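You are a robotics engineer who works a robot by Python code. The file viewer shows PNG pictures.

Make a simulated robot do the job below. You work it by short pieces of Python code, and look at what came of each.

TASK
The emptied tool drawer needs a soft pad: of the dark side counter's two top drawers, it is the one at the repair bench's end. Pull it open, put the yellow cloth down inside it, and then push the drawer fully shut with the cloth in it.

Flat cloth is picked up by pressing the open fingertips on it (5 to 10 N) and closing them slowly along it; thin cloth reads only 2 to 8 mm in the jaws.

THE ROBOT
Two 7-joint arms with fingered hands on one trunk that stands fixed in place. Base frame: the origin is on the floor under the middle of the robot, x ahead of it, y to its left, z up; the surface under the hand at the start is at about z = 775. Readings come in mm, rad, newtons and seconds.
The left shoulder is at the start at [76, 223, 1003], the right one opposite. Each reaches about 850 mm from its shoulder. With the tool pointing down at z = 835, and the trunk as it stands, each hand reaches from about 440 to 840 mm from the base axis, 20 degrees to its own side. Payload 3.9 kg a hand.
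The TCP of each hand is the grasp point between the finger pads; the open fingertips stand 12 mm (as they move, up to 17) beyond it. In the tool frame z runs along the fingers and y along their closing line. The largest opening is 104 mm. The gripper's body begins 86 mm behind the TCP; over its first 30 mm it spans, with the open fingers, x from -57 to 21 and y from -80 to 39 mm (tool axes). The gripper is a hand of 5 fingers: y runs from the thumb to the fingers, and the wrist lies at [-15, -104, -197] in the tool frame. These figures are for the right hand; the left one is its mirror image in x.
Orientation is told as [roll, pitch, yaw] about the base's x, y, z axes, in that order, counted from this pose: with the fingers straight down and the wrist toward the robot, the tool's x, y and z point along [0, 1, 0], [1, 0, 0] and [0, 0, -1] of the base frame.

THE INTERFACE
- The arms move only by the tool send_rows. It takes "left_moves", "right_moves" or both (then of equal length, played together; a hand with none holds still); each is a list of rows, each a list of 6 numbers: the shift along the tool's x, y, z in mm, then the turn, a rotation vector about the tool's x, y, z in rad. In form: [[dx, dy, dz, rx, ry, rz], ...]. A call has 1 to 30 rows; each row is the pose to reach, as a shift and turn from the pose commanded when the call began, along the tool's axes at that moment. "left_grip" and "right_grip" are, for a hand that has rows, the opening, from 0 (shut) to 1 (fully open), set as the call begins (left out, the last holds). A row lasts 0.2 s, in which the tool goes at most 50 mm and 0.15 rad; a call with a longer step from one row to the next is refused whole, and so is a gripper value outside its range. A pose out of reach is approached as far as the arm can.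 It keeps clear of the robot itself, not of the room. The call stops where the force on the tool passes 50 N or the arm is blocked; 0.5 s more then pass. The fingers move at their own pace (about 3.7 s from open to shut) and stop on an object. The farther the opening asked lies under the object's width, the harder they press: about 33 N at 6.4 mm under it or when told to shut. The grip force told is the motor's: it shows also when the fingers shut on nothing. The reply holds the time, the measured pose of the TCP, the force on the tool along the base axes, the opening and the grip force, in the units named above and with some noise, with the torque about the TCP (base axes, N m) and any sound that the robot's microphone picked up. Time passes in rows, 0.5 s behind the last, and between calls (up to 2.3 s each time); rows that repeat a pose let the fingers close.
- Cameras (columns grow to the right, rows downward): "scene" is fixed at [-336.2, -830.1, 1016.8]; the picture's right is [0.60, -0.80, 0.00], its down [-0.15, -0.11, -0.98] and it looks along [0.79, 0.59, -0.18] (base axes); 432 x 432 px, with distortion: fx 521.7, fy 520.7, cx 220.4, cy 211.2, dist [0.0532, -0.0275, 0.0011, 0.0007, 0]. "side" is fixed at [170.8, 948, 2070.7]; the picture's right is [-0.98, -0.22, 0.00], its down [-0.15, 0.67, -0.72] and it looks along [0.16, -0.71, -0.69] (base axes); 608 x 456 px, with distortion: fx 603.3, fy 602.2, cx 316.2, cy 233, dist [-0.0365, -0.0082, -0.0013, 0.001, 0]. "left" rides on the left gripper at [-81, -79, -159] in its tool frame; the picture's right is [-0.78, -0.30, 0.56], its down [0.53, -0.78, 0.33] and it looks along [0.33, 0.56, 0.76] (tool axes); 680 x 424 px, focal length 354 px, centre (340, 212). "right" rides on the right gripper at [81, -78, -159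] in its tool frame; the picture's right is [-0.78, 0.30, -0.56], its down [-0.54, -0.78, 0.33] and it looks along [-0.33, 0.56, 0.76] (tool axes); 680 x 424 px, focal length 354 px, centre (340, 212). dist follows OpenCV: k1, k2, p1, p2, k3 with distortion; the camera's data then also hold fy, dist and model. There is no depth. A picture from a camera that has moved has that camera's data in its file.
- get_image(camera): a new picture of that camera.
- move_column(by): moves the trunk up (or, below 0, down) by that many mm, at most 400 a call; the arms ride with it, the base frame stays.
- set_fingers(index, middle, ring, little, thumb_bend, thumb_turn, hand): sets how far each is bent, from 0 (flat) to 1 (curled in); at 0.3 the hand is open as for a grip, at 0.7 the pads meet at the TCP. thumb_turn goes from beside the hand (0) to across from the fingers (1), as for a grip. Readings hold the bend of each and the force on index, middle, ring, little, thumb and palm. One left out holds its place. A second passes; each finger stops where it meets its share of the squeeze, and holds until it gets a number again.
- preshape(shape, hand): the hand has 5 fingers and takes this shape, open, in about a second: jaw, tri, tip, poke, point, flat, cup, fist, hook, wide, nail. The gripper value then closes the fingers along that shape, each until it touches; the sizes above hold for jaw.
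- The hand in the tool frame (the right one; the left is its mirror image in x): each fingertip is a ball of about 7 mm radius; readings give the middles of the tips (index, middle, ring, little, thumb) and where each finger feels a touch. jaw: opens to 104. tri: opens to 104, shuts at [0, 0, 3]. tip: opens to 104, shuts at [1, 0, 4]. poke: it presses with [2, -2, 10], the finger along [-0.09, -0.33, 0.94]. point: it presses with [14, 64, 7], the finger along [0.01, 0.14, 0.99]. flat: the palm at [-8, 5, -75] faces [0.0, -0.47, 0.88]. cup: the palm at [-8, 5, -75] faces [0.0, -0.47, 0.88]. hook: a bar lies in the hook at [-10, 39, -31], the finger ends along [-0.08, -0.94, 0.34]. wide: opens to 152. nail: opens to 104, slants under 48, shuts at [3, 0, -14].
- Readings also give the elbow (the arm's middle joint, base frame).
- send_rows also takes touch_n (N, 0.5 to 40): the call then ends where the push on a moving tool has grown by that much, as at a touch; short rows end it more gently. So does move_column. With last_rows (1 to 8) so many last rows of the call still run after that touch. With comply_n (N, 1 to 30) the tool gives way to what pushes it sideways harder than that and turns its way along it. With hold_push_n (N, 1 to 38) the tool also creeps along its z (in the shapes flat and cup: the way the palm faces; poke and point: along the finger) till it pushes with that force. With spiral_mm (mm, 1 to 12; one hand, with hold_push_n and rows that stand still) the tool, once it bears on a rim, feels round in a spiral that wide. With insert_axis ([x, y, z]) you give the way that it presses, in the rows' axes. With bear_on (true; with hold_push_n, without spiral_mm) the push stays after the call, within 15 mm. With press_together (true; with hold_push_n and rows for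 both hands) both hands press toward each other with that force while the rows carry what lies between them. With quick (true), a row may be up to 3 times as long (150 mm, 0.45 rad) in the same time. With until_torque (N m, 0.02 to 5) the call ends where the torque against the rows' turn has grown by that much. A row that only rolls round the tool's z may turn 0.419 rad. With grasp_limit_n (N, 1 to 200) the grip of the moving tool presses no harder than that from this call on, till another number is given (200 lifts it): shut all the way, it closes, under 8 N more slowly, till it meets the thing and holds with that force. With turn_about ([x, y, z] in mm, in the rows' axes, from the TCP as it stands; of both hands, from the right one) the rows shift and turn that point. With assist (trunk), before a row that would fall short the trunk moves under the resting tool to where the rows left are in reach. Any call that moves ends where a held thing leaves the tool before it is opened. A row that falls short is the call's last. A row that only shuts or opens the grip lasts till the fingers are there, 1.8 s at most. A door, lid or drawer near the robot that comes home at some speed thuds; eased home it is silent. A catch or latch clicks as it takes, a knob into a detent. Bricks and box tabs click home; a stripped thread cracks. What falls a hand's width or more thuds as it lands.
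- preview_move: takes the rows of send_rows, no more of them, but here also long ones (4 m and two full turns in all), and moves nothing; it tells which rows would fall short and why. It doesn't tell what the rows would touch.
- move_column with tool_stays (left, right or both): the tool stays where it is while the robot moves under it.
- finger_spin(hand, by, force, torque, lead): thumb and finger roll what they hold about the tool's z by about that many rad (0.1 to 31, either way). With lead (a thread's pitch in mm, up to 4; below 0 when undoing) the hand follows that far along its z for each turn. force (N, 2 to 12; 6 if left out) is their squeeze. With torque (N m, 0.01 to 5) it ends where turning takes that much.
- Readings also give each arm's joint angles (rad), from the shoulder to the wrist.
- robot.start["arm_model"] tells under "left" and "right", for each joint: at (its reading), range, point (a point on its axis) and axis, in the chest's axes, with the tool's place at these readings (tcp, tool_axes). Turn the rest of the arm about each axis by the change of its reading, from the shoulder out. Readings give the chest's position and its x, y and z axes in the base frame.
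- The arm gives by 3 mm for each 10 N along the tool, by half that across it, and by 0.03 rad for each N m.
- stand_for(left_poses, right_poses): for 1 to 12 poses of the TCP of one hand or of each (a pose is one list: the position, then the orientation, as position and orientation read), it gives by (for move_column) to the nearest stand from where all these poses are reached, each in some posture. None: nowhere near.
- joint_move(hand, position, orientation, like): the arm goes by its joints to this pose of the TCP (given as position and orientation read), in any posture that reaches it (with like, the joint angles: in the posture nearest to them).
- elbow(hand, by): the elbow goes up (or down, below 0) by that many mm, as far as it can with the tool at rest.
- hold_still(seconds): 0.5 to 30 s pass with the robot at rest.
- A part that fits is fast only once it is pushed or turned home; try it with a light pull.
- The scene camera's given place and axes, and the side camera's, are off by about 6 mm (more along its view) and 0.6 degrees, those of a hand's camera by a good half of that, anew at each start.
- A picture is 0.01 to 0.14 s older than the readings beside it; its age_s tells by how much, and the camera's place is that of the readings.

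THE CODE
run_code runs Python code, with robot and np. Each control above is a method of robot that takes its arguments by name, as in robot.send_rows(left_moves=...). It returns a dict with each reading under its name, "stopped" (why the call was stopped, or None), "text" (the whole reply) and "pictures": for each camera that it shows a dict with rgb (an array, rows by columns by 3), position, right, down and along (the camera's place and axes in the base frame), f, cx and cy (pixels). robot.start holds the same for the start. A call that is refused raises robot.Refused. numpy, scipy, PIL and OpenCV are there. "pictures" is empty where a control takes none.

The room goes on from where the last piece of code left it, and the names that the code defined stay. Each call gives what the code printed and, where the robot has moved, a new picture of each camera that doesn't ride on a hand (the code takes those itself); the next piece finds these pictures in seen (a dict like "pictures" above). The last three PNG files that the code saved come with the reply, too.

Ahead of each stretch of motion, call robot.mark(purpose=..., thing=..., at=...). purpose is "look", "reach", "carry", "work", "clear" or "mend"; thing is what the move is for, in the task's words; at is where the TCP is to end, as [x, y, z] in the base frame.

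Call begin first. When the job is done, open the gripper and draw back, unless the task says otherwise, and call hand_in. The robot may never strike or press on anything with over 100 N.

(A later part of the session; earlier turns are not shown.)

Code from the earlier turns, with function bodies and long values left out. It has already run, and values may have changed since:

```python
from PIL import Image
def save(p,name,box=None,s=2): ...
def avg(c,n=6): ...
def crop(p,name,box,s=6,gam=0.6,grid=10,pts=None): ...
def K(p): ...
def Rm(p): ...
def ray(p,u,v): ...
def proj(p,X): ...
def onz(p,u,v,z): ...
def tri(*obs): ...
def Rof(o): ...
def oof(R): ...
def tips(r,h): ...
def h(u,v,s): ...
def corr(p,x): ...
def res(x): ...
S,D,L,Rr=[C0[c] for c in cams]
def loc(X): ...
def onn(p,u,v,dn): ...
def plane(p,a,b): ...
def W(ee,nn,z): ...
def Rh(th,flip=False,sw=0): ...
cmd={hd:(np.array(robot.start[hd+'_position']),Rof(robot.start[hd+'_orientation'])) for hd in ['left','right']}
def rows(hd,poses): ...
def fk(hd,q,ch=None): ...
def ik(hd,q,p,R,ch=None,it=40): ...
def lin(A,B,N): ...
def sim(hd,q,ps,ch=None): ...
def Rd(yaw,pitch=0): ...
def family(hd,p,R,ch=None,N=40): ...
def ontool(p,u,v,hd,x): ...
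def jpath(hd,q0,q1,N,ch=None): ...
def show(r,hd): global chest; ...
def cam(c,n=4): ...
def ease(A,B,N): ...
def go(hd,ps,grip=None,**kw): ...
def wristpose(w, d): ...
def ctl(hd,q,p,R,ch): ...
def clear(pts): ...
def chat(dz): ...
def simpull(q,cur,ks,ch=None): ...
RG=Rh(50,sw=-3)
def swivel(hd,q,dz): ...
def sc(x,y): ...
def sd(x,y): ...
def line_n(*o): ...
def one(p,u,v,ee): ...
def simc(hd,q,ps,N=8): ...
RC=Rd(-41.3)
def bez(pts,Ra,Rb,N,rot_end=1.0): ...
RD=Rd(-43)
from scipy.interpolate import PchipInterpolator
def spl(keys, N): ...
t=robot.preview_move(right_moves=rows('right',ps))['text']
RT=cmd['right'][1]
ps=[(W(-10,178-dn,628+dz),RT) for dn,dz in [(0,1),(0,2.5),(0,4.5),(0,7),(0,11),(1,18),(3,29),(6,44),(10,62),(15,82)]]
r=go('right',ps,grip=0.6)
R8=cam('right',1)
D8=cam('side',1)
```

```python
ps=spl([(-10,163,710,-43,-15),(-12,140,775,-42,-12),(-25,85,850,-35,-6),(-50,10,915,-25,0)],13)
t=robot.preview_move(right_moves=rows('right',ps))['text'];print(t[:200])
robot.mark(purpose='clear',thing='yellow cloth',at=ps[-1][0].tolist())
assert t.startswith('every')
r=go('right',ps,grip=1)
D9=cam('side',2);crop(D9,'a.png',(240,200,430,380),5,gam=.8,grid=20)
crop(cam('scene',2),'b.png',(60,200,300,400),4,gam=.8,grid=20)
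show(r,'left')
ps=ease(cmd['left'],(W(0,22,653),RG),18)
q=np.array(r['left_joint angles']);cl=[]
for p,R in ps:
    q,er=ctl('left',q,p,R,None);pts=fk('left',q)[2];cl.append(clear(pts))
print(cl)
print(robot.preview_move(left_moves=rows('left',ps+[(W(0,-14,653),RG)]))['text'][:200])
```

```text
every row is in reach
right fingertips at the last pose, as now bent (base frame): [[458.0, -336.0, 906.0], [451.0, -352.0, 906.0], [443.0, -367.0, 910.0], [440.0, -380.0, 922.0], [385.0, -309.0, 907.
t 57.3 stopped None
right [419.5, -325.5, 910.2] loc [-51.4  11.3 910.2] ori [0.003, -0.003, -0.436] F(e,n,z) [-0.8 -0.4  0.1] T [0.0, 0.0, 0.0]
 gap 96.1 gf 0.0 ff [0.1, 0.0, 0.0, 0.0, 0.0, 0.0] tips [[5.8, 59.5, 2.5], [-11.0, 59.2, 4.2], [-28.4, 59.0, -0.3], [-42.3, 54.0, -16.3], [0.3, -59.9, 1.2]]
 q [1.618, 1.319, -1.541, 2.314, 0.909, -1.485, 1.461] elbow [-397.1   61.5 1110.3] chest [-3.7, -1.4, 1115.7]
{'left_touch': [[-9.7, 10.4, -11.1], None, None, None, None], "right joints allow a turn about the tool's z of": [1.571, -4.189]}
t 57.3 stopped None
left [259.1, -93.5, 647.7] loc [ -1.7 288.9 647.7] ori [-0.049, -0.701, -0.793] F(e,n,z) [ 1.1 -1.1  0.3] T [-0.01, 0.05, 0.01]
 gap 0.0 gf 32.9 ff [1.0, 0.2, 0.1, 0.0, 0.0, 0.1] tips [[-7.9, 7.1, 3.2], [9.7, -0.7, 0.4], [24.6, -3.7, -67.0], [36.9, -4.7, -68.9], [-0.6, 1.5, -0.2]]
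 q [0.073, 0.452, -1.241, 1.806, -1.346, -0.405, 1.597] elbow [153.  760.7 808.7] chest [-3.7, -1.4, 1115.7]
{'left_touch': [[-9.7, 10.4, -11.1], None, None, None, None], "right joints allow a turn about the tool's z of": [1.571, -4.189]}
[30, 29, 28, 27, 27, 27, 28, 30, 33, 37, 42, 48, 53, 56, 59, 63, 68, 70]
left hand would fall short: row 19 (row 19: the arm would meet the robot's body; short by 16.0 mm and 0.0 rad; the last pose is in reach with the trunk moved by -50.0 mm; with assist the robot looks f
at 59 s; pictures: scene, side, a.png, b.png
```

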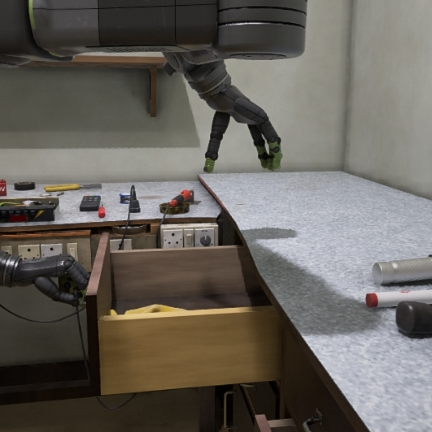

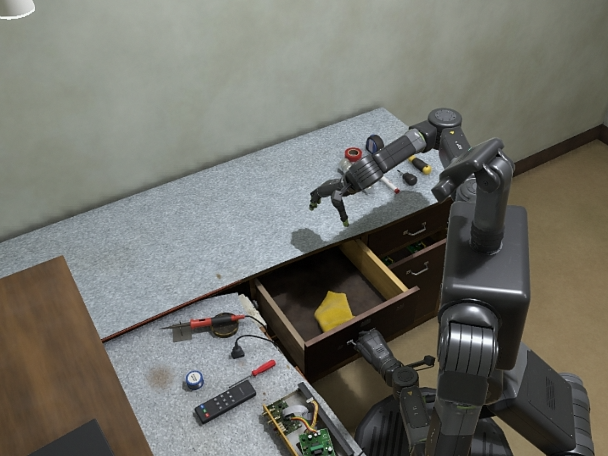

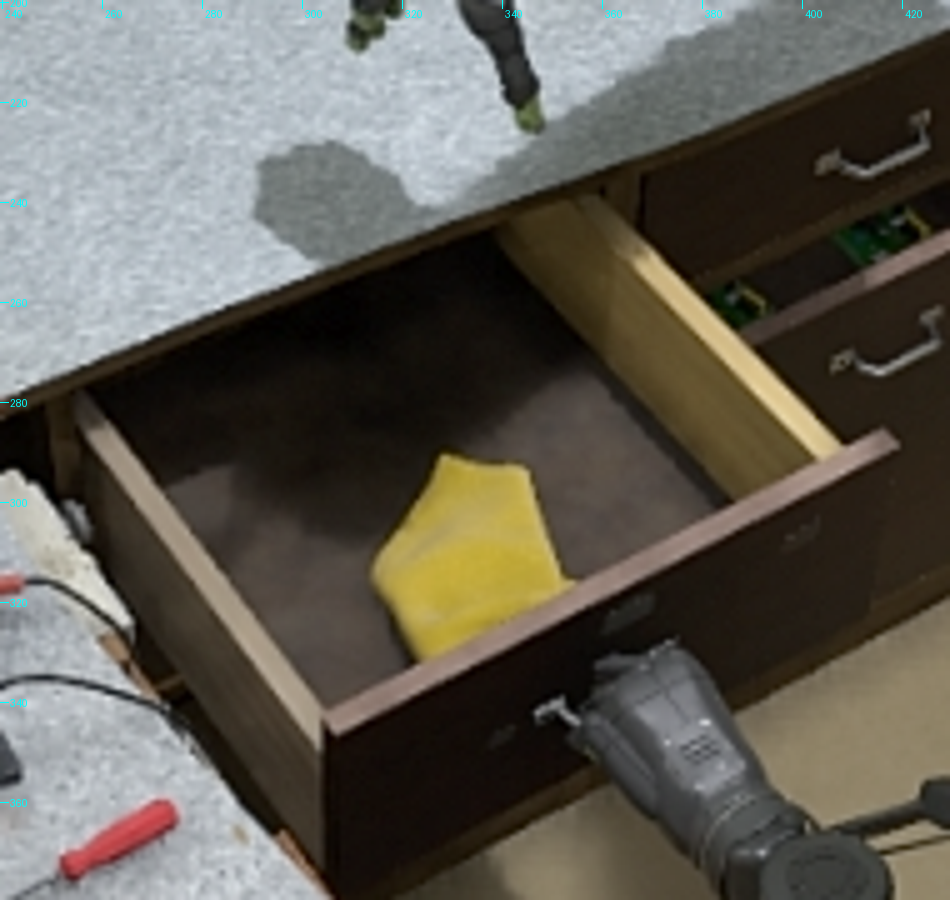

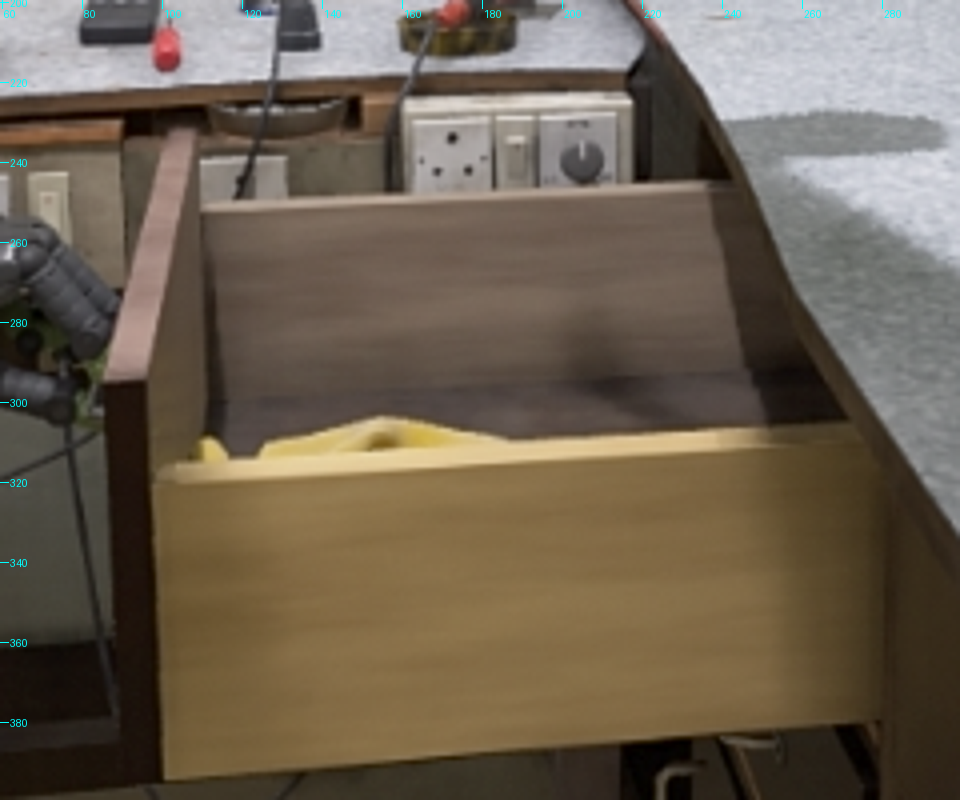

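```python
robot.mark(purpose='work',thing="push the top drawer fully shut",at=W(0,-5,653).tolist())
r=go('left',ease(cmd['left'],(W(0,32,653),RG),18))
ps=lin(cmd['left'],(W(0,-16,653),RG),16)
print(robot.preview_move(left_moves=rows('left',ps))['text'][:260])
crop(cam('right',2),'a.png',(0,0,680,424),2,gam=.7,grid=40)
```

```text
t 62.8 stopped None
left [437.9, -274.0, 646.6] loc [ -2.   34.9 646.6] ori [-0.051, -0.7, -0.794] F(e,n,z) [ 0.5  5.  -1.7] T [-0.07, -0.06, 0.0]
 gap 0.0 gf 33.1 ff [0.2, 0.1, 0.0, 0.0, 0.0, 0.1] tips [[-7.6, 6.1, 2.9], [9.5, -2.4, -0.6], [24.6, -3.7, -67.0], [36.9, -4.7, -68.9], [-0.6, 1.5, -0.2]]
 q [0.613, -0.154, -1.379, 0.979, -1.227, -0.356, 1.866] elbow [128.8 506.9 833.6] chest [-2.2, -2.1, 1115.9]
{"left joints allow a turn about the tool's z of": [1.047, -0.175]}
left hand would fall short: row 14, 15, 16 (row 14: the arm would meet the robot's body; short by 3.0 mm and 0.0 rad; the last pose is in reach with the trunk moved by -50.0 mm; with assist the robot looks for a place from which the rows are in reach)
left fin
at 63 s; pictures: scene, side, a.png
```

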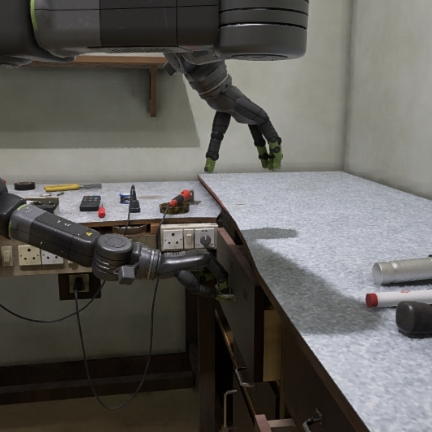

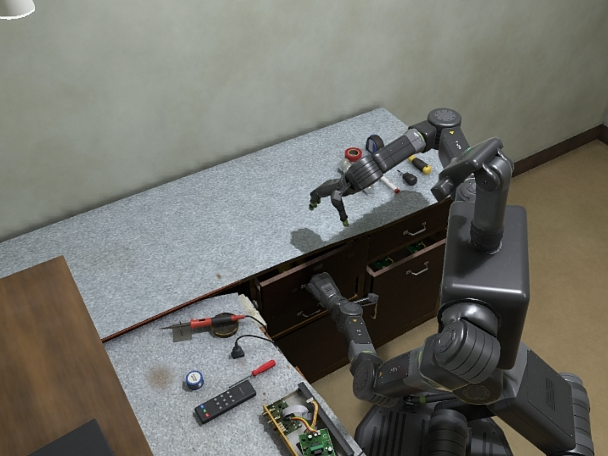

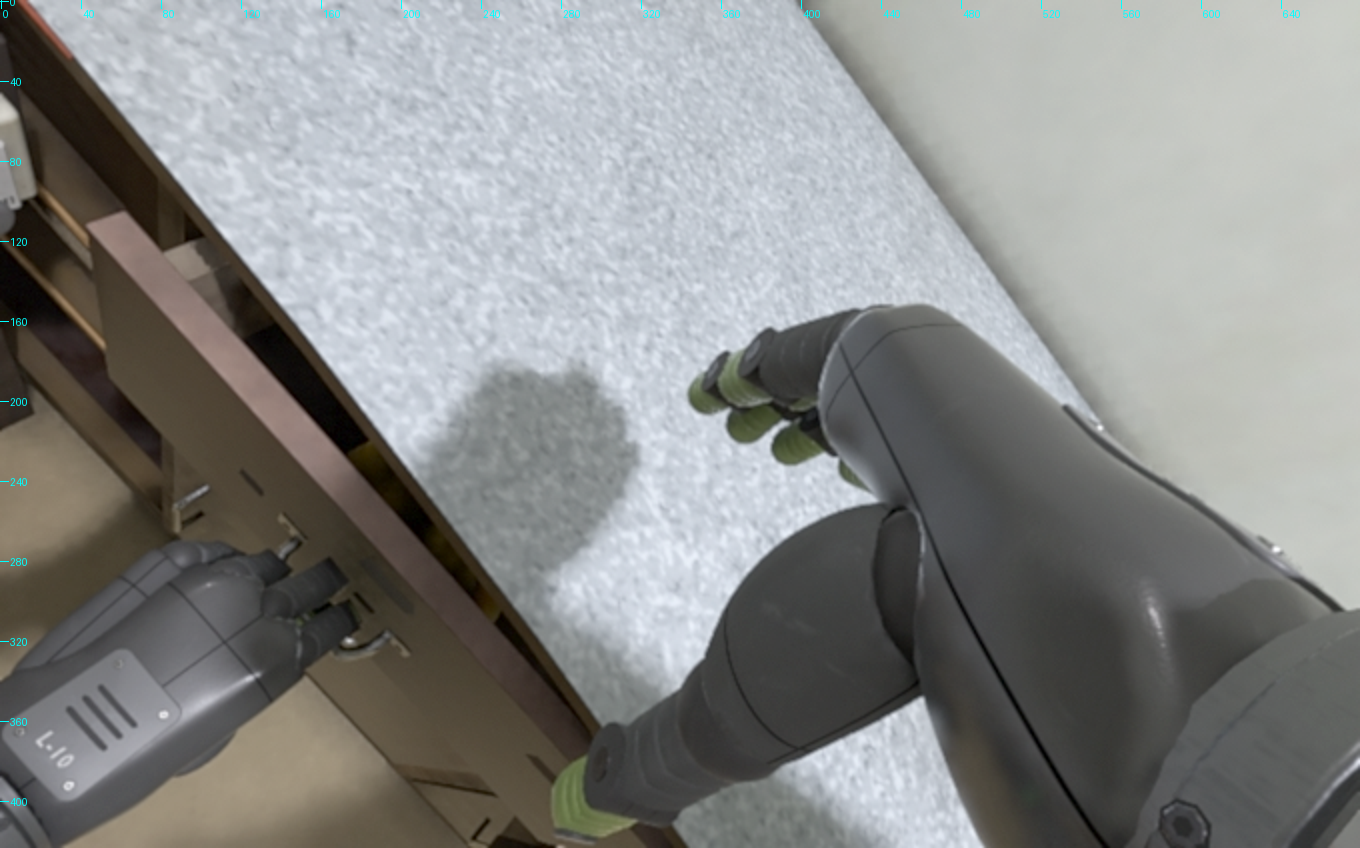

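```python
ps=[(W(1.5*min(1,(32-k)/35),k,653+1.5*min(1,(32-k)/35)),RG) for k in (27,22,17,12,7,3,0,-2.5,-5,-7,-9,-11,-13)]
print(robot.preview_move(left_moves=rows('left',ps))['text'][:160])
r=go('left',ps,touch_n=7)
S9=cam('scene');D9=cam('side')
crop(S9,'a.png',(195,230,345,432),6);crop(cam('left',2),'b.png',(0,0,680,424),2,gam=.7,grid=40)
```

```text
left hand would fall short: row 13 (row 13: the arm would meet the robot's body; short by 4.0 mm and 0.0 rad; the last pose is in reach with the trunk moved by 
t 69.2 stopped stopped in row 13 (left hand): the force on the tool changed by as much as was asked; the commanded pose now lies on the row's line, as far along as the tool got
left [468.0, -302.4, 647.1] loc [ -0.7  -6.5 647.1] ori [-0.053, -0.698, -0.797] F(e,n,z) [0.3 3.  0.5] T [-0.06, -0.01, 0.02]
 gap 0.0 gf 33.0 ff [0.5, 0.1, 0.0, 0.0, 0.0, 0.1] tips [[-7.6, 6.1, 2.9], [9.5, -2.4, -0.6], [24.6, -3.7, -67.0], [36.9, -4.7, -68.9], [-0.7, 3.1, -0.1]]
 q [0.852, -0.307, -1.785, 0.698, -1.154, -0.478, 2.314] elbow [129.2 441.3 887.4] chest [-2.1, -2.2, 1116.2]
{'left_touch': [[-9.2, 9.2, -13.3], None, None, None, None], 'left hand out of reach, approached as far as the arm can': "row 13 (row 13: the arm would meet the robot's body; short by 4.0 mm and 0.0 rad)", "left joints allow a turn about the tool's z of": [0.524, 0.0], 'stopped in row 13 (left hand)': "the force on the tool changed by as much as was asked; the commanded pose now lies on the row's line, as far along as the tool got"}
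at 71 s; pictures: scene, side, a.png, b.png
```

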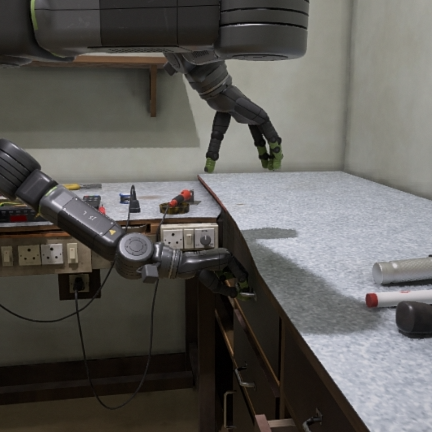

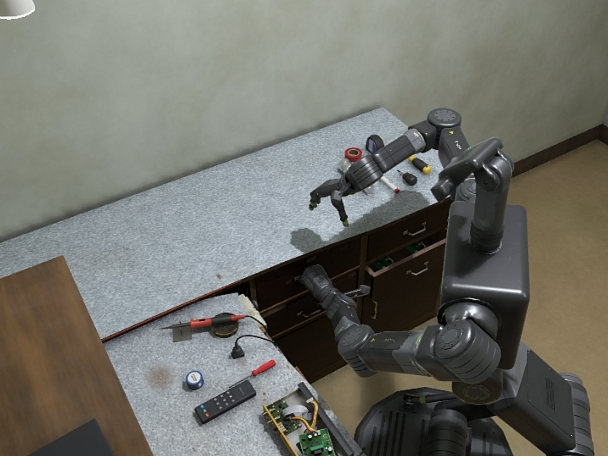

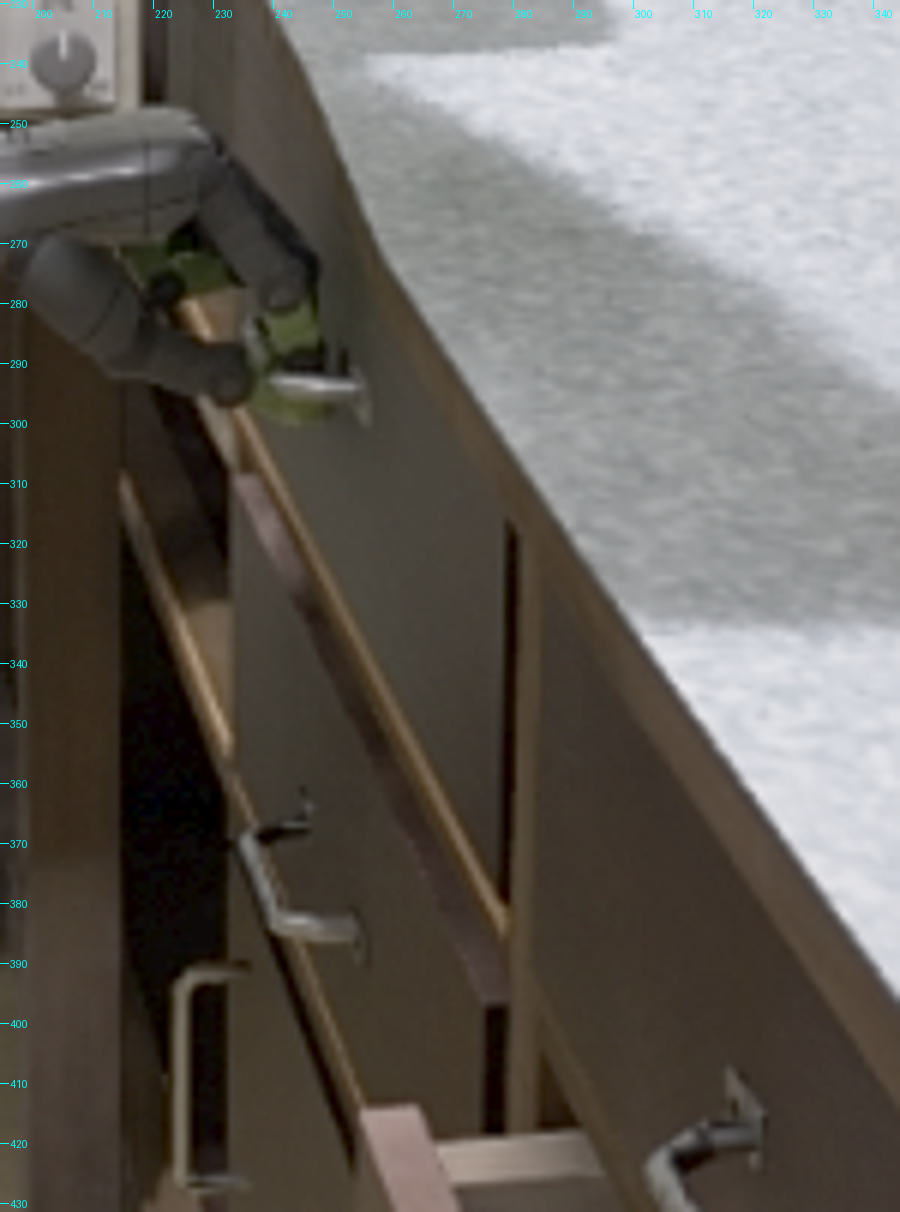

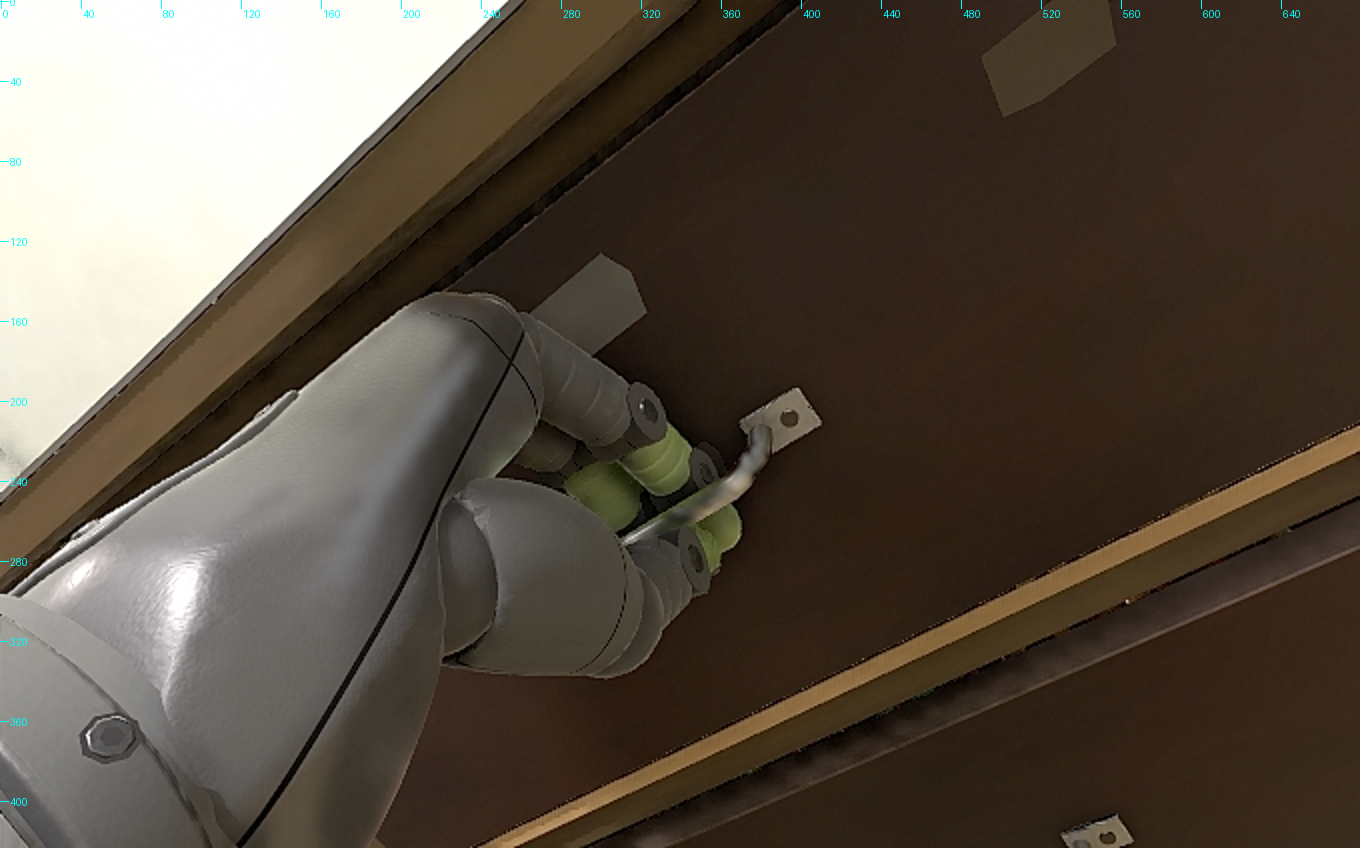

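```python
robot.mark(purpose='clear',thing="handle of the top drawer",at=W(0,115,750).tolist())
RL=cmd['left'][1]
ps=[(W(-0.7,k,z),RL) for k,z in [(-6,647.5),(-4.5,649),(-2.5,651),(-0.5,654),(1,658),(2,663),(4,668),(10,674),(21,681),(36,690)]]
r=go('left',ps,grip=0.15)
crop(cam('scene'),'a.png',(195,230,345,432),6)
```

```text
t 74.5 stopped None
left [438.5, -270.9, 690.0] loc [  0.6  36.6 690. ] ori [-0.05, -0.697, -0.798] F(e,n,z) [-0.1 -0.6  0.4] T [0.0, 0.0, -0.02]
 gap 15.7 gf 0.0 ff [0.0, 0.0, 0.0, 0.0, 0.1, 0.0] tips [[-9.0, 15.8, 4.1], [8.8, 14.8, 3.9], [24.7, -7.4, -55.8], [36.5, -7.2, -62.1], [0.3, -16.4, 2.8]]
 q [0.805, -0.079, -1.614, 1.187, -0.817, -0.545, 1.738] elbow [178.7 490.7 866.6] chest [-2.3, -1.7, 1115.7]
{"left joints allow a turn about the tool's z of": [2.269, -0.524]}
at 75 s; pictures: scene, side, a.png
```

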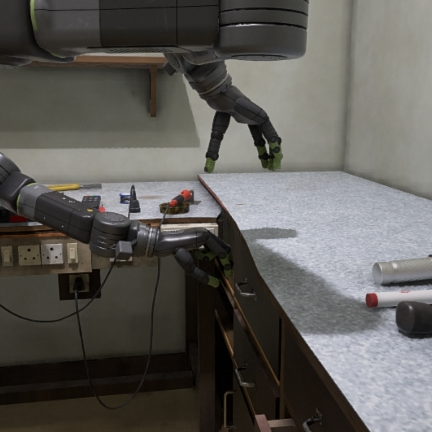

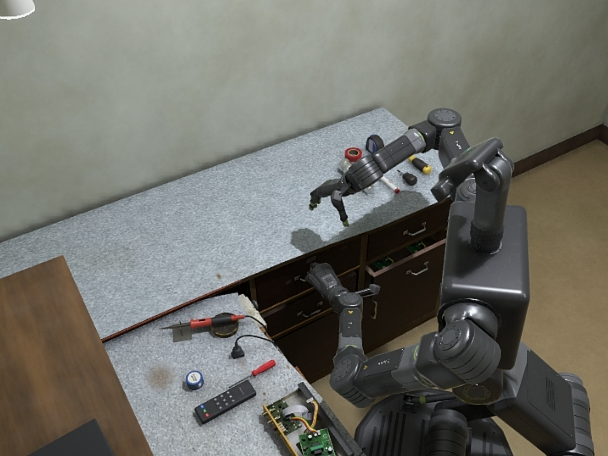

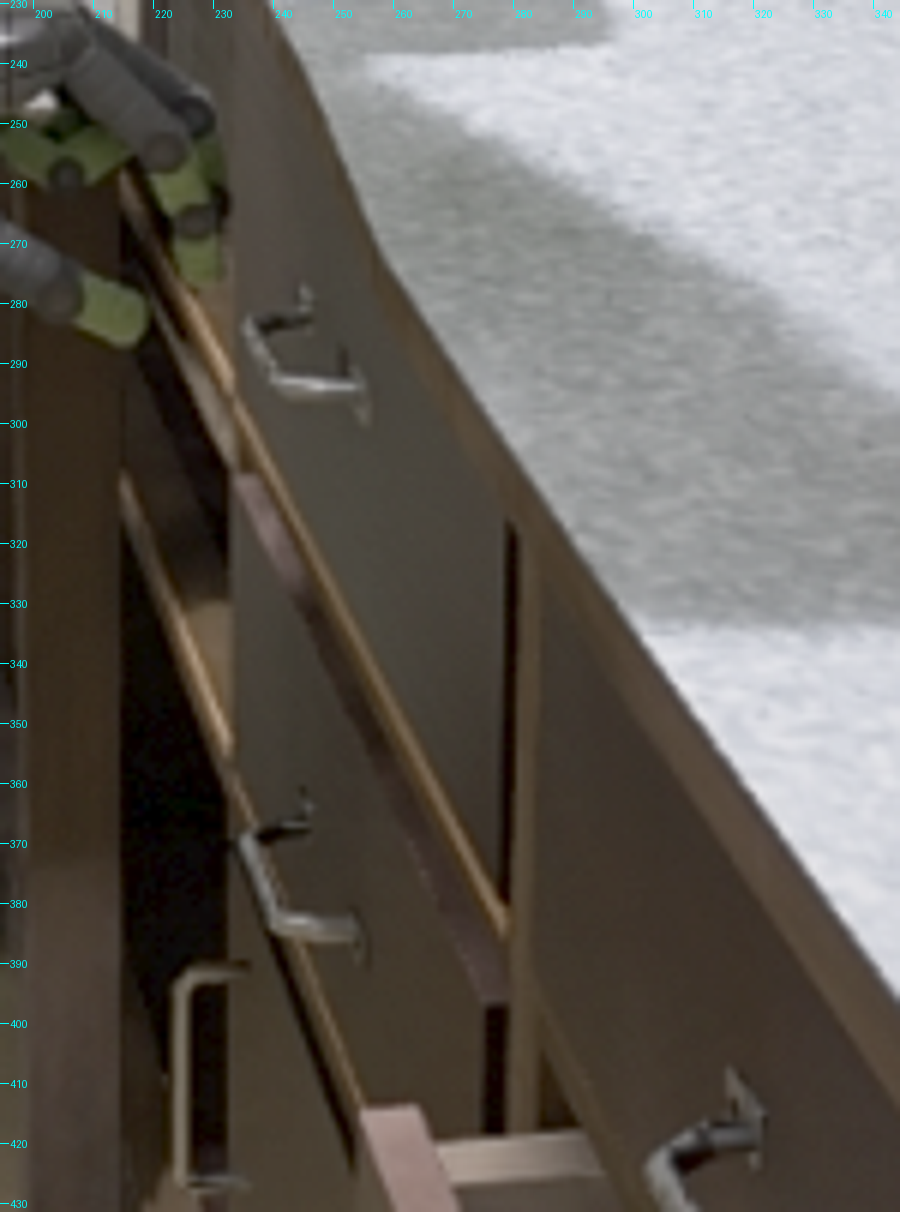

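```python
ps=bez([cmd['left'][0],W(3,90,725),W(10,115,790)],cmd['left'][1],Rh(62),12)
q=np.array(r['left_joint angles']);cl=[]
for p,R in ps:
    q,er=ctl('left',q,p,R,None);cl.append(clear(fk('left',q)[2]))
print(cl,loc(fk('left',q)[2][3]))
print('right tips',[loc(t).tolist() for t in tips(r,'right')])
```

```text
[36, 32, 28, 26, 27, 30, 35, 41, 48, 54, 59, 63] [261.9 488.5 924.9]
right tips [[-22.3, -43.7, 908.2], [-38.2, -49.3, 906.4], [-54.6, -55.1, 910.9], [-69.4, -55.2, 926.9], [-68.8, 66.4, 909.3]]
at 75 s; pictures: none, as the robot has not moved
```

```python
ps=bez([cmd['left'][0],W(3,85,722),W(10,115,775)],cmd['left'][1],Rh(60),12)
robot.mark(purpose='clear',thing="handle of the top drawer",at=ps[-1][0].tolist())
r=go('left',ps,grip=1)
SF=cam('scene');DF=cam('side')
def pair(a,b,box,s,name):
    ims=[Image.fromarray((255*(p['rgb']/255.)**.7).astype(np.uint8)).crop(box) for p in (a,b)]
    o=Image.new('RGB',(ims[0].width*2,ims[0].height));o.paste(ims[0],(0,0));o.paste(ims[1],(ims[0].width,0));o.resize((int(o.width*s),int(o.height*s)),Image.BICUBIC).save(name)
pair(S,SF,(225,265,295,335),10,'a.png');pair(D,DF,(130,100,480,456),2.2,'b.png')
crop(cam('left',2),'c.png',(0,0,680,424),2,gam=.7,grid=40)
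```

```text
t 78.2 stopped None
left [388.7, -209.0, 775.5] loc [  8.9 115.6 775.5] ori [-0.003, -0.53, -0.787] F(e,n,z) [ 0.4  0.4 -0.4] T [0.0, -0.01, 0.01]
 gap 96.6 gf 0.1 ff [0.0, 0.0, 0.1, 0.1, 0.0, 0.1] tips [[-9.6, 59.2, 3.4], [8.8, 59.1, 3.0], [24.7, -7.4, -55.8], [36.5, -7.2, -62.1], [-0.1, -59.1, 0.6]]
 q [1.03, 0.108, -1.695, 1.792, -0.201, -0.986, 1.335] elbow [259.5 494.4 915. ] chest [-1.4, -2.6, 1114.7]
{"left joints allow a turn about the tool's z of": [2.094, -1.047]}
at 80 s; pictures: scene, side, a.png, b.png, c.png
```

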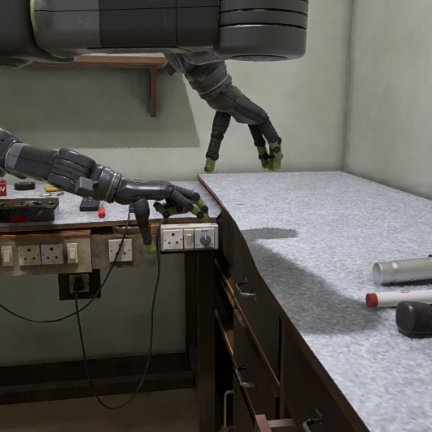

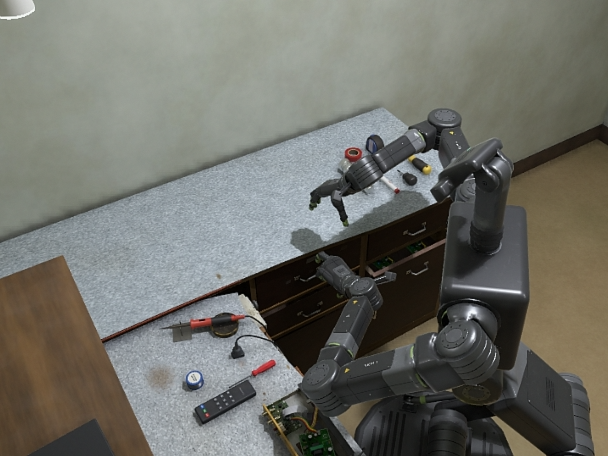

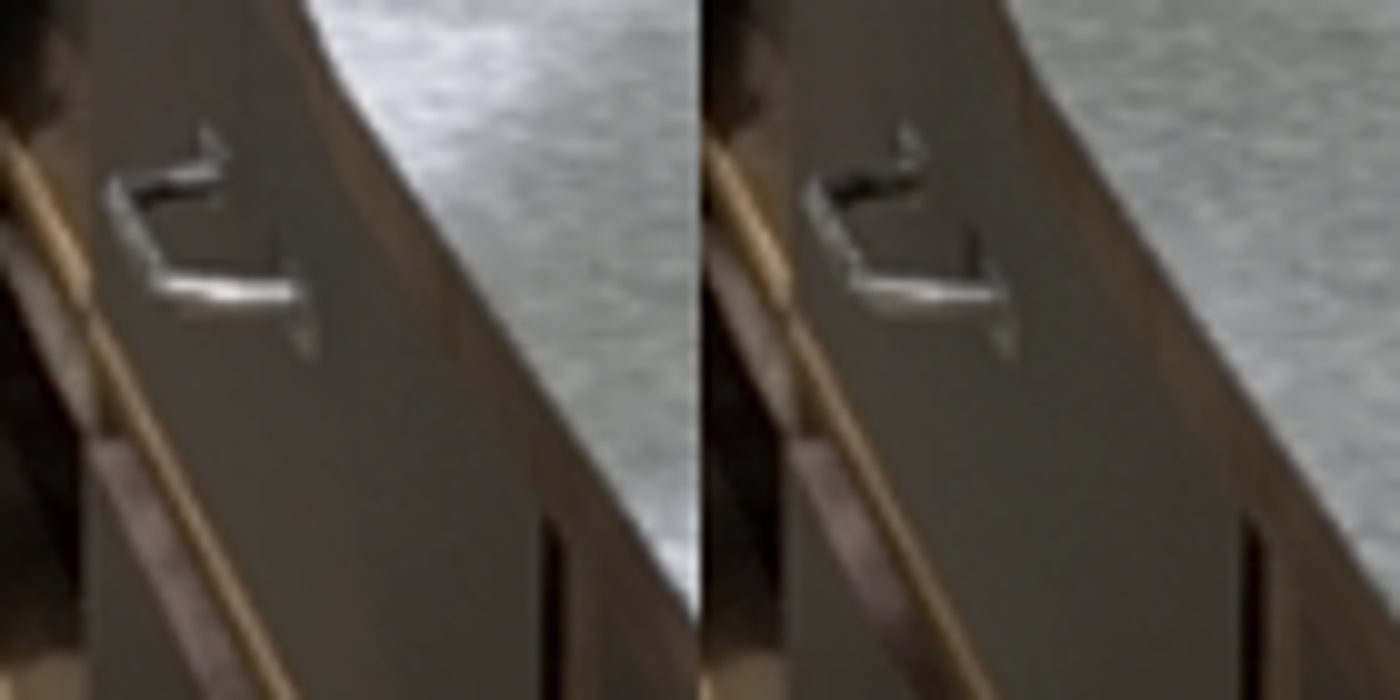

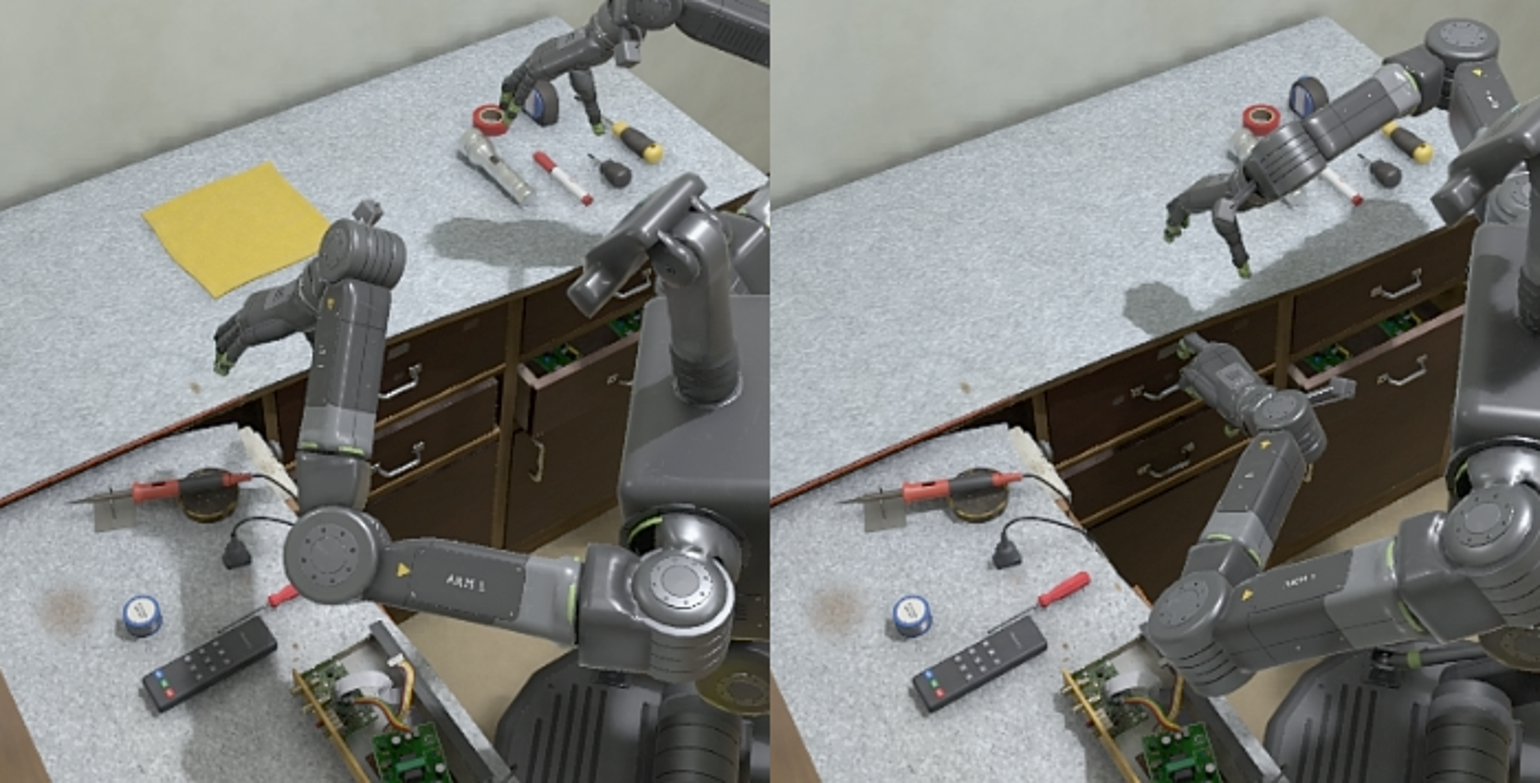

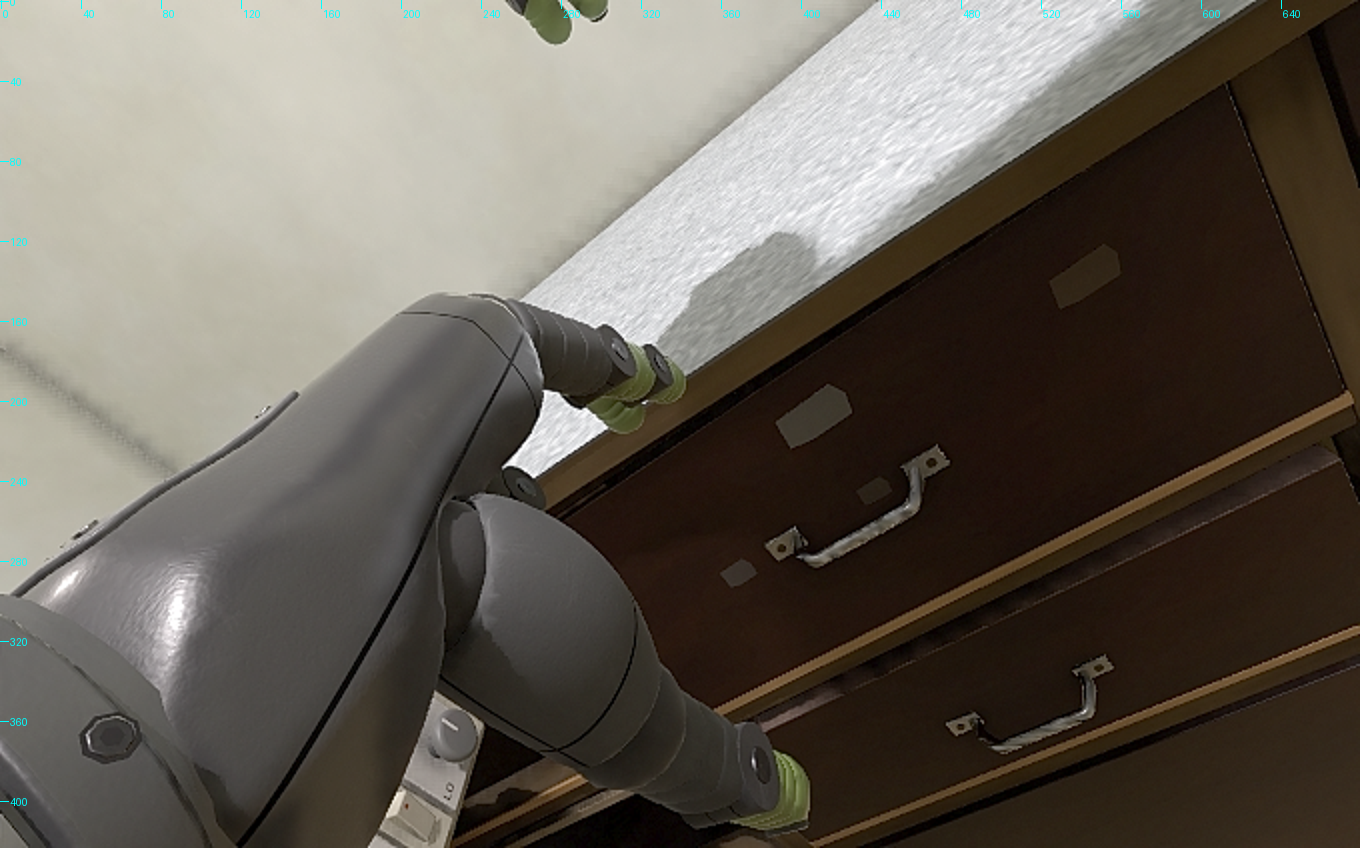

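Request:
hand_in()

```text
Handed in.
```

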